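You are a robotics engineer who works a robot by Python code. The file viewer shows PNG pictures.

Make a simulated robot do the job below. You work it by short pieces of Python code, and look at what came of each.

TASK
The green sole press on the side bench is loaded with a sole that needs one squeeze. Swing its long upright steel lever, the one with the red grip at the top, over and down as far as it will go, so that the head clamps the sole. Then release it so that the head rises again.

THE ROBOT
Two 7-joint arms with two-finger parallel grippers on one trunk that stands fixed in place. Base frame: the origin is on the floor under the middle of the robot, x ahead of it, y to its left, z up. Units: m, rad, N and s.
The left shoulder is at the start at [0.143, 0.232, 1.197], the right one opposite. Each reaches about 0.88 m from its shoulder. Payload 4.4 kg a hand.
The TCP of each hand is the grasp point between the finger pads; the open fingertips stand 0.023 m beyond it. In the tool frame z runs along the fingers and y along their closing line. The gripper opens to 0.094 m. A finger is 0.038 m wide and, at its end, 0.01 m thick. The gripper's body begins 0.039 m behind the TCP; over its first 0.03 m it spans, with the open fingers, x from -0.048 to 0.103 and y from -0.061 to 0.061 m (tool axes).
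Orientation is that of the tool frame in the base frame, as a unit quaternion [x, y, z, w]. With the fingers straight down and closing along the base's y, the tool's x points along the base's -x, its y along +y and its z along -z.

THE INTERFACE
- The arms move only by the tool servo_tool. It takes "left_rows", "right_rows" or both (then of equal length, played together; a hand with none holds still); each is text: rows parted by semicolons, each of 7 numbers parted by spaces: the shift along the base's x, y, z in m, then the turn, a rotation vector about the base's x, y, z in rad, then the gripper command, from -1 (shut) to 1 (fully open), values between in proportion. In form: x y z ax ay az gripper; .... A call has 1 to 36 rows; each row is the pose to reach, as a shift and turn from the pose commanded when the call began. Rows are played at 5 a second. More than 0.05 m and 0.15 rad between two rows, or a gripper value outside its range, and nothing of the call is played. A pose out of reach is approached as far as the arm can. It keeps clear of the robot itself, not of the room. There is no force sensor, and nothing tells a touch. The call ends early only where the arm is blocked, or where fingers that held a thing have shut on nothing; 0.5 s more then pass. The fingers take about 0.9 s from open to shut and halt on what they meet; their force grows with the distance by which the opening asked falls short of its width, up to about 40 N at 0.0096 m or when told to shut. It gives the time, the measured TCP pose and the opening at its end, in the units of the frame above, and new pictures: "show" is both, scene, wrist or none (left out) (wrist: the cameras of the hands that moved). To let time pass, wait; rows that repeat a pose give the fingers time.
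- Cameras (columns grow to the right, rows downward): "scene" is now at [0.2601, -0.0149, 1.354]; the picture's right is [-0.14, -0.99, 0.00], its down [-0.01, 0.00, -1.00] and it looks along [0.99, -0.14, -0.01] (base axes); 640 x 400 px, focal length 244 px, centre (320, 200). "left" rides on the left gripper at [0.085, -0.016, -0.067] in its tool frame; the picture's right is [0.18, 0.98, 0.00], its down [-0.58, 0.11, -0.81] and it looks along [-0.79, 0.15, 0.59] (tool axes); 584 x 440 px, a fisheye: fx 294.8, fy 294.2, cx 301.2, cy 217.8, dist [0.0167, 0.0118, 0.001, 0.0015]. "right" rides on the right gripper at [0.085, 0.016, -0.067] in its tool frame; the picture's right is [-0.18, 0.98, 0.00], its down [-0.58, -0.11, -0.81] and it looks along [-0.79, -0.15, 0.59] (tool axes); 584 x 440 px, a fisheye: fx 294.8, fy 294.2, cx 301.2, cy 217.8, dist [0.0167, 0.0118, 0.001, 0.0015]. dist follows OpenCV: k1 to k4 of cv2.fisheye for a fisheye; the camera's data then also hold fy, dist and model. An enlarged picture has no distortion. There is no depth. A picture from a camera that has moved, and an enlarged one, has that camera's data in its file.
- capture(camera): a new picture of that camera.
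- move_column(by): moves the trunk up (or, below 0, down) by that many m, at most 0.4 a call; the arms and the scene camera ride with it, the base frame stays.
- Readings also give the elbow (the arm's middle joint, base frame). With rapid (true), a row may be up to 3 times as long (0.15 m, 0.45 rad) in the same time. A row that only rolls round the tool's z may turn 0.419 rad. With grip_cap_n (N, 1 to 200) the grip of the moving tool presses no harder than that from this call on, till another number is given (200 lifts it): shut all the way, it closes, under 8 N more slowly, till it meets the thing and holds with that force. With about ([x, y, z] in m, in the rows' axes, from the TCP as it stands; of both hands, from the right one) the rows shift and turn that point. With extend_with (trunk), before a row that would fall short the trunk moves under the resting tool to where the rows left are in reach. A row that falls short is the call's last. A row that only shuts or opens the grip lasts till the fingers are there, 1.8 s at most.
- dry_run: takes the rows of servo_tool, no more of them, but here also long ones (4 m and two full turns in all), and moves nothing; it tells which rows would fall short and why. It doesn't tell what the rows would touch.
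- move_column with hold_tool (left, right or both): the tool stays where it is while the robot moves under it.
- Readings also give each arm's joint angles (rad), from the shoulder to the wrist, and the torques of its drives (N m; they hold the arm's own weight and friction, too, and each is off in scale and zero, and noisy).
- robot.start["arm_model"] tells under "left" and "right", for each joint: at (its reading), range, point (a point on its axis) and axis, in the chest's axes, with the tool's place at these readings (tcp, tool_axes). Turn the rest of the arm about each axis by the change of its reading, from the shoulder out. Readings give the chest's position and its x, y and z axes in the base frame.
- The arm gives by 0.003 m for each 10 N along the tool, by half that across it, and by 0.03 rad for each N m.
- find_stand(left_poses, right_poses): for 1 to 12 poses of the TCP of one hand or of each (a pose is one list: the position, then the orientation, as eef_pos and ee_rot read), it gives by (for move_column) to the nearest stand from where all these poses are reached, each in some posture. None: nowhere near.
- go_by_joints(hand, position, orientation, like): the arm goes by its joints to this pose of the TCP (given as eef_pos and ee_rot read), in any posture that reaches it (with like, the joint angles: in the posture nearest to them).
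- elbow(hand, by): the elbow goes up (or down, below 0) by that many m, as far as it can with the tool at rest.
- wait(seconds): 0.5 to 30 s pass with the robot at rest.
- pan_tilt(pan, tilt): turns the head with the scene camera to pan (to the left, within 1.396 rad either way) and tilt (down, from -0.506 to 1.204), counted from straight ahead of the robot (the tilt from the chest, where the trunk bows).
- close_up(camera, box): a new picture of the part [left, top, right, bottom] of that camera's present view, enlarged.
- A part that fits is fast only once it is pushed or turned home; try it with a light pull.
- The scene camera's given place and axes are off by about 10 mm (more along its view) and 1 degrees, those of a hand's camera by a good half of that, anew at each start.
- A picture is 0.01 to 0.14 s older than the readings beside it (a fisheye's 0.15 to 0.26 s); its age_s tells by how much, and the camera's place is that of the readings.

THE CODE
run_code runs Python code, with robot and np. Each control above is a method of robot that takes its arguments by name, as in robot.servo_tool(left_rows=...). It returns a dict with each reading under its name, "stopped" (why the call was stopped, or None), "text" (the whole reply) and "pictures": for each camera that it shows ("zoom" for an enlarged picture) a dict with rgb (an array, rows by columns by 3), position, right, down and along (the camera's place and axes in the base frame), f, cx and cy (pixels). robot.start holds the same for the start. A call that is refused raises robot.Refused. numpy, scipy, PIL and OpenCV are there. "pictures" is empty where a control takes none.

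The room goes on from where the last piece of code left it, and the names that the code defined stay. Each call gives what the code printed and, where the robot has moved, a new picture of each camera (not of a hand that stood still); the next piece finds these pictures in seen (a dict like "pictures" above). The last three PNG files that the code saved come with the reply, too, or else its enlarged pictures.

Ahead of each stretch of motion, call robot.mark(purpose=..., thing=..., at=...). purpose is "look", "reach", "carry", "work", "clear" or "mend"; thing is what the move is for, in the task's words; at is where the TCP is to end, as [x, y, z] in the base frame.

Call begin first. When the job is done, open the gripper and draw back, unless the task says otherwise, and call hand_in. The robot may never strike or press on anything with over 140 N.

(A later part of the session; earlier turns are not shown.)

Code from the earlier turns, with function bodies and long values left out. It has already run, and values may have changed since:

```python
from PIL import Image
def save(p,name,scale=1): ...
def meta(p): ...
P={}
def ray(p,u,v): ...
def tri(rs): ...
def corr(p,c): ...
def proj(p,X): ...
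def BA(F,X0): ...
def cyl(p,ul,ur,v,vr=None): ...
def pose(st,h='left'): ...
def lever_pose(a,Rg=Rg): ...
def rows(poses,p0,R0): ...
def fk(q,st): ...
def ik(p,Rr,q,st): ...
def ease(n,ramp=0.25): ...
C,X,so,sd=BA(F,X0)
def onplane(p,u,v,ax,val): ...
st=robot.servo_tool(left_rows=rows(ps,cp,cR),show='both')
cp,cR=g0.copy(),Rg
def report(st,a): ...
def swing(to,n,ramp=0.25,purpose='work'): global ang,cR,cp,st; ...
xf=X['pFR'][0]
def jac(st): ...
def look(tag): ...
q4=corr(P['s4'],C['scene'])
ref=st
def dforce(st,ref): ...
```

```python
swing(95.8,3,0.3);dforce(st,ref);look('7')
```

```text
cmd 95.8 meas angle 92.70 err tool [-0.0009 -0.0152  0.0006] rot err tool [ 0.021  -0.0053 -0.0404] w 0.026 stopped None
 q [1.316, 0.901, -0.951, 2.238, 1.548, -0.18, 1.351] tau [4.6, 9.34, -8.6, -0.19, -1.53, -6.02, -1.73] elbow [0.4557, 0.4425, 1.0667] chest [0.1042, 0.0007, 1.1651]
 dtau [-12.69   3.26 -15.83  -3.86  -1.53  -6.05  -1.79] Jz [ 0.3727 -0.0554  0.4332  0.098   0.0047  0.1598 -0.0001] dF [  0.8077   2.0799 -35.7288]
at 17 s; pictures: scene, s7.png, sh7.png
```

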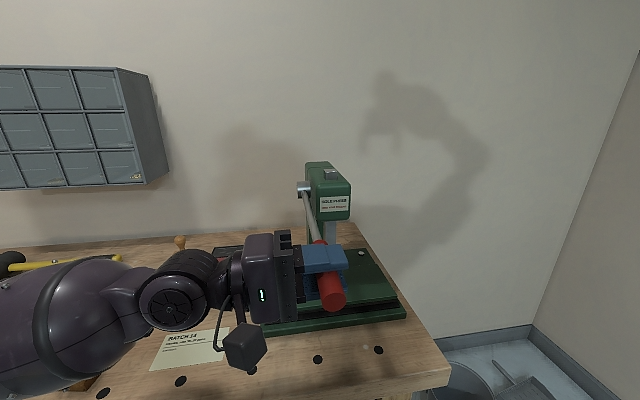

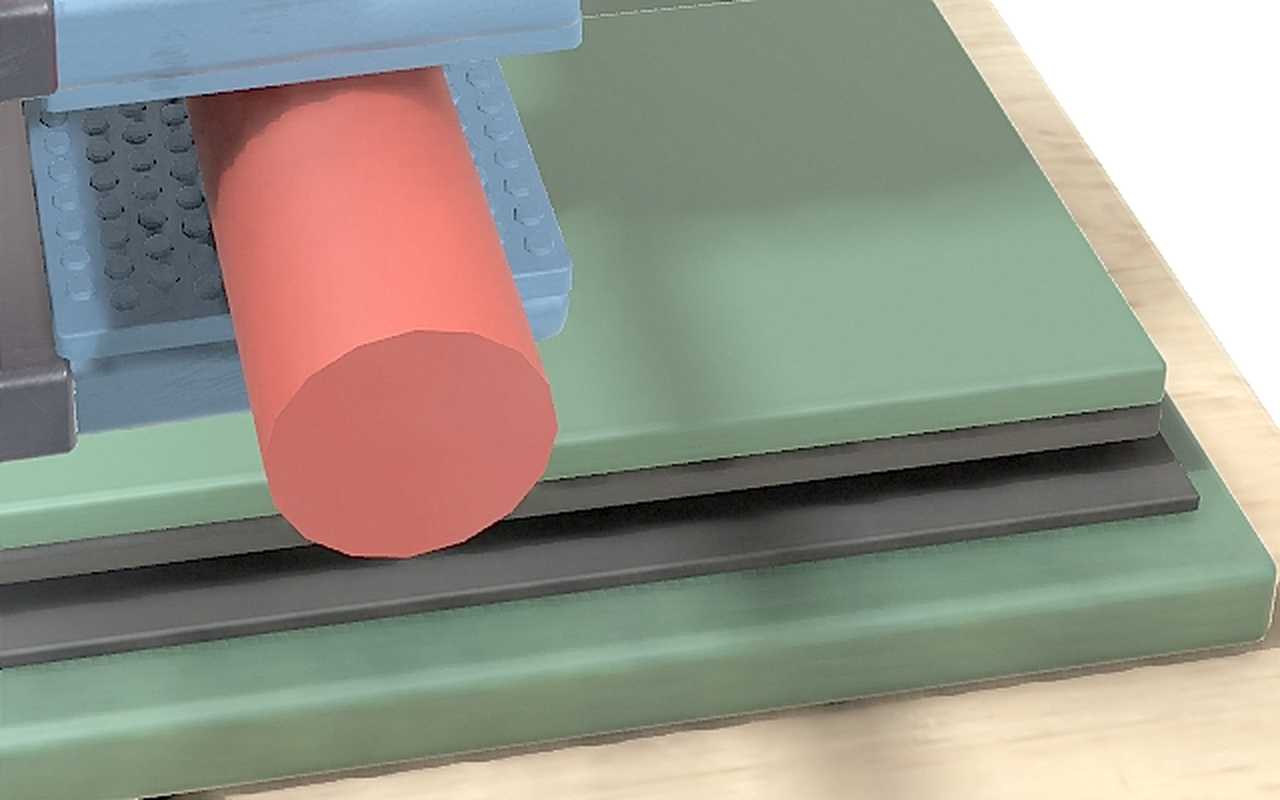

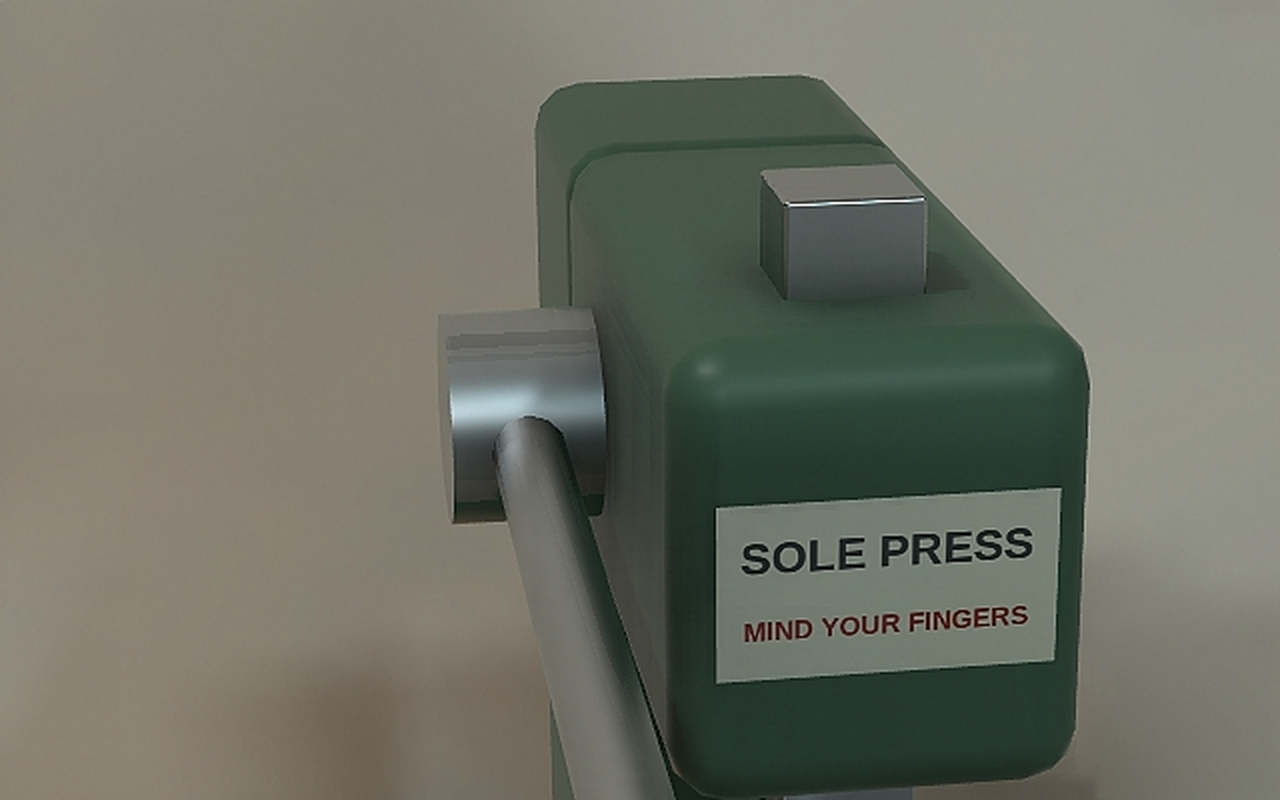

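```python
swing(0.4,19,0.25);print(st['text'])
```

```text
cmd 0.4 meas angle 0.16 err tool [ 0.0004 -0.0012 -0.0002] rot err tool [-0.01  -0.008 -0.005] w 0.0256 stopped None
 q [1.951, 0.545, -0.618, 0.86, 2.344, -1.052, 2.276] tau [33.1, 6.56, 7.53, 4.34, 0.78, 1.28, -0.22] elbow [0.524, 0.2594, 1.2482] chest [0.1085, 0.0007, 1.1638]
t: 21.5
left_eef_pos: [0.7722, -0.0603, 1.4297]
left_ee_rot: [-0.499, 0.505, -0.496, -0.5]
left_gripper_width: 0.0256
left_joint angles: [1.951, 0.545, -0.618, 0.86, 2.344, -1.052, 2.276]
left_joint torques: [33.1, 6.56, 7.53, 4.34, 0.78, 1.28, -0.22]
left_elbow: [0.524, 0.2594, 1.2482]
right_eef_pos: [0.4162, -0.1933, 1.4528]
right_ee_rot: [0.0, 1.0, 0.0, 0.0]
right_gripper_width: 0.0938
right_joint angles: [2.8, 1.36, -1.482, 1.787, -0.639, 2.012, -1.922]
right_joint torques: [12.26, -4.95, 4.93, -6.51, -0.12, 0.03, -0.07]
right_elbow: [0.296, -0.4698, 1.4449]
left joints allow a turn about the tool's z of: [5.411, -0.873]
trunk travel left (down, up): [-0.172, 0.216]
chest position: [0.1085, 0.0007, 1.1638]
chest axes: [[0.9542, -0.0001, -0.299], [0.0, 1.0, -0.0004], [0.299, 0.0003, 0.9542]]
head pan, tilt: [-0.143, 0.358]
at 21 s; pictures: scene, left
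```

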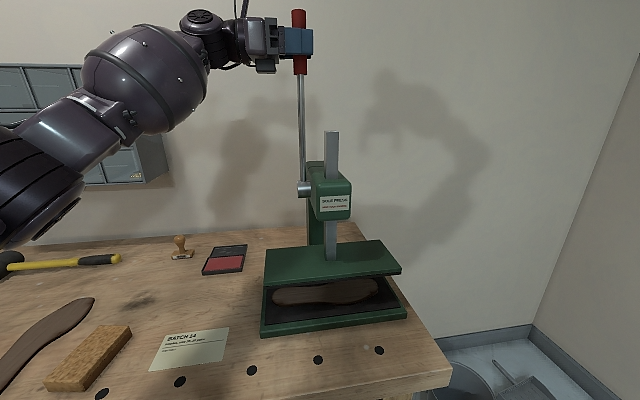

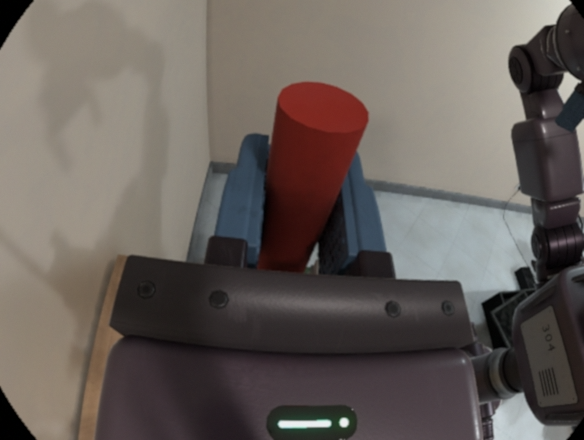

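```python
end=np.array([0.64,0.10,1.43]);c1=cp+[0,0.11,0];c2=np.array([0.74,0.09,1.43])
ps=[(cp,cR,1)]+[((1-t)**3*cp+3*t*(1-t)**2*c1+3*t*t*(1-t)*c2+t**3*end,cR,1) for t in ease(10,0.4)]
txt=rows(ps,cp,cR)
d=robot.dry_run(left_rows=txt);print(d['text'])
if 'every row' in d['text']:
    robot.mark(purpose='clear',thing='lever of the sole press',at=list(map(float,end)))
    st=robot.servo_tool(left_rows=txt,show='both');print(st['text']);cp=end
    save(robot.close_up(camera='scene',box=[200,210,470,380])['pictures']['zoom'],'final.png',2)
```

```text
every row is in reach
t: 25.9
left_eef_pos: [0.6407, 0.0999, 1.429]
left_ee_rot: [-0.5, 0.503, -0.501, -0.497]
left_gripper_width: 0.0939
left_joint angles: [1.641, 1.028, -0.473, 1.587, 2.44, -0.927, 2.546]
left_joint torques: [22.44, 7.72, 8.19, -0.19, 0.32, 0.71, -0.05]
left_elbow: [0.4606, 0.4511, 1.1991]
right_eef_pos: [0.4164, -0.1949, 1.453]
right_ee_rot: [0.0, 1.0, 0.0, 0.0]
right_gripper_width: 0.0938
right_joint angles: [2.796, 1.36, -1.484, 1.789, -0.639, 2.011, -1.923]
right_joint torques: [12.76, -5.31, 5.09, -6.79, -0.09, 0.11, -0.02]
right_elbow: [0.296, -0.4698, 1.4449]
left joints allow a turn about the tool's z of: [5.76, -0.698]
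trunk travel left (down, up): [-0.172, 0.216]
chest position: [0.1075, -0.0003, 1.1641]
chest axes: [[0.955, 0.0, -0.2968], [0.0, 1.0, 0.0], [0.2968, 0.0, 0.955]]
head pan, tilt: [-0.143, 0.358]
at 26 s; pictures: scene, left, final.png
```

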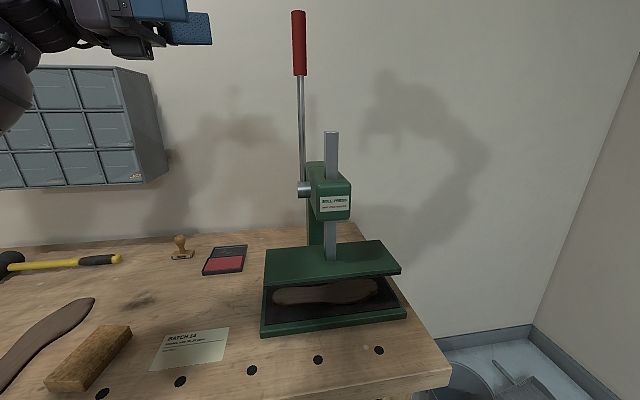

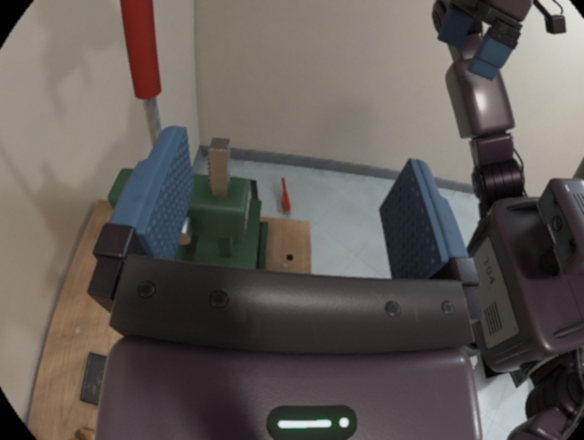

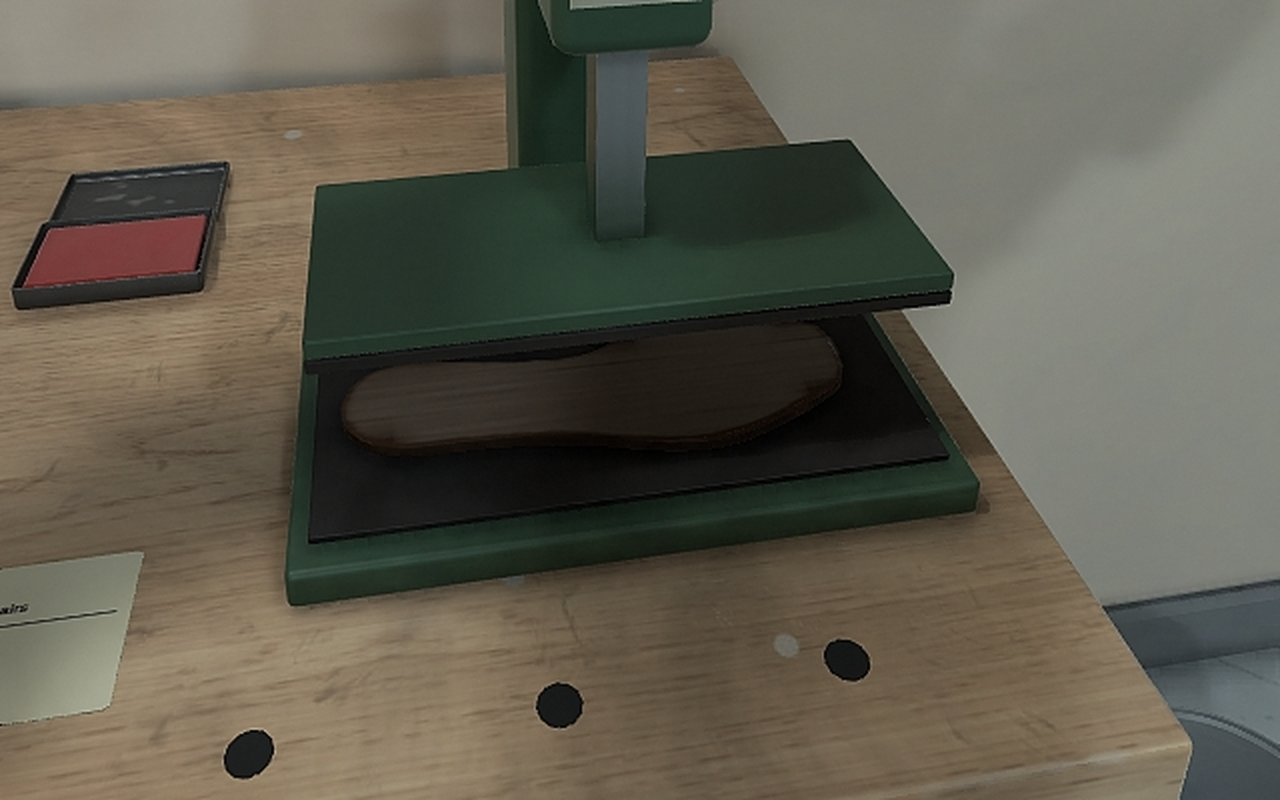

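Request:
hand_in()

```text
Handed in.
```

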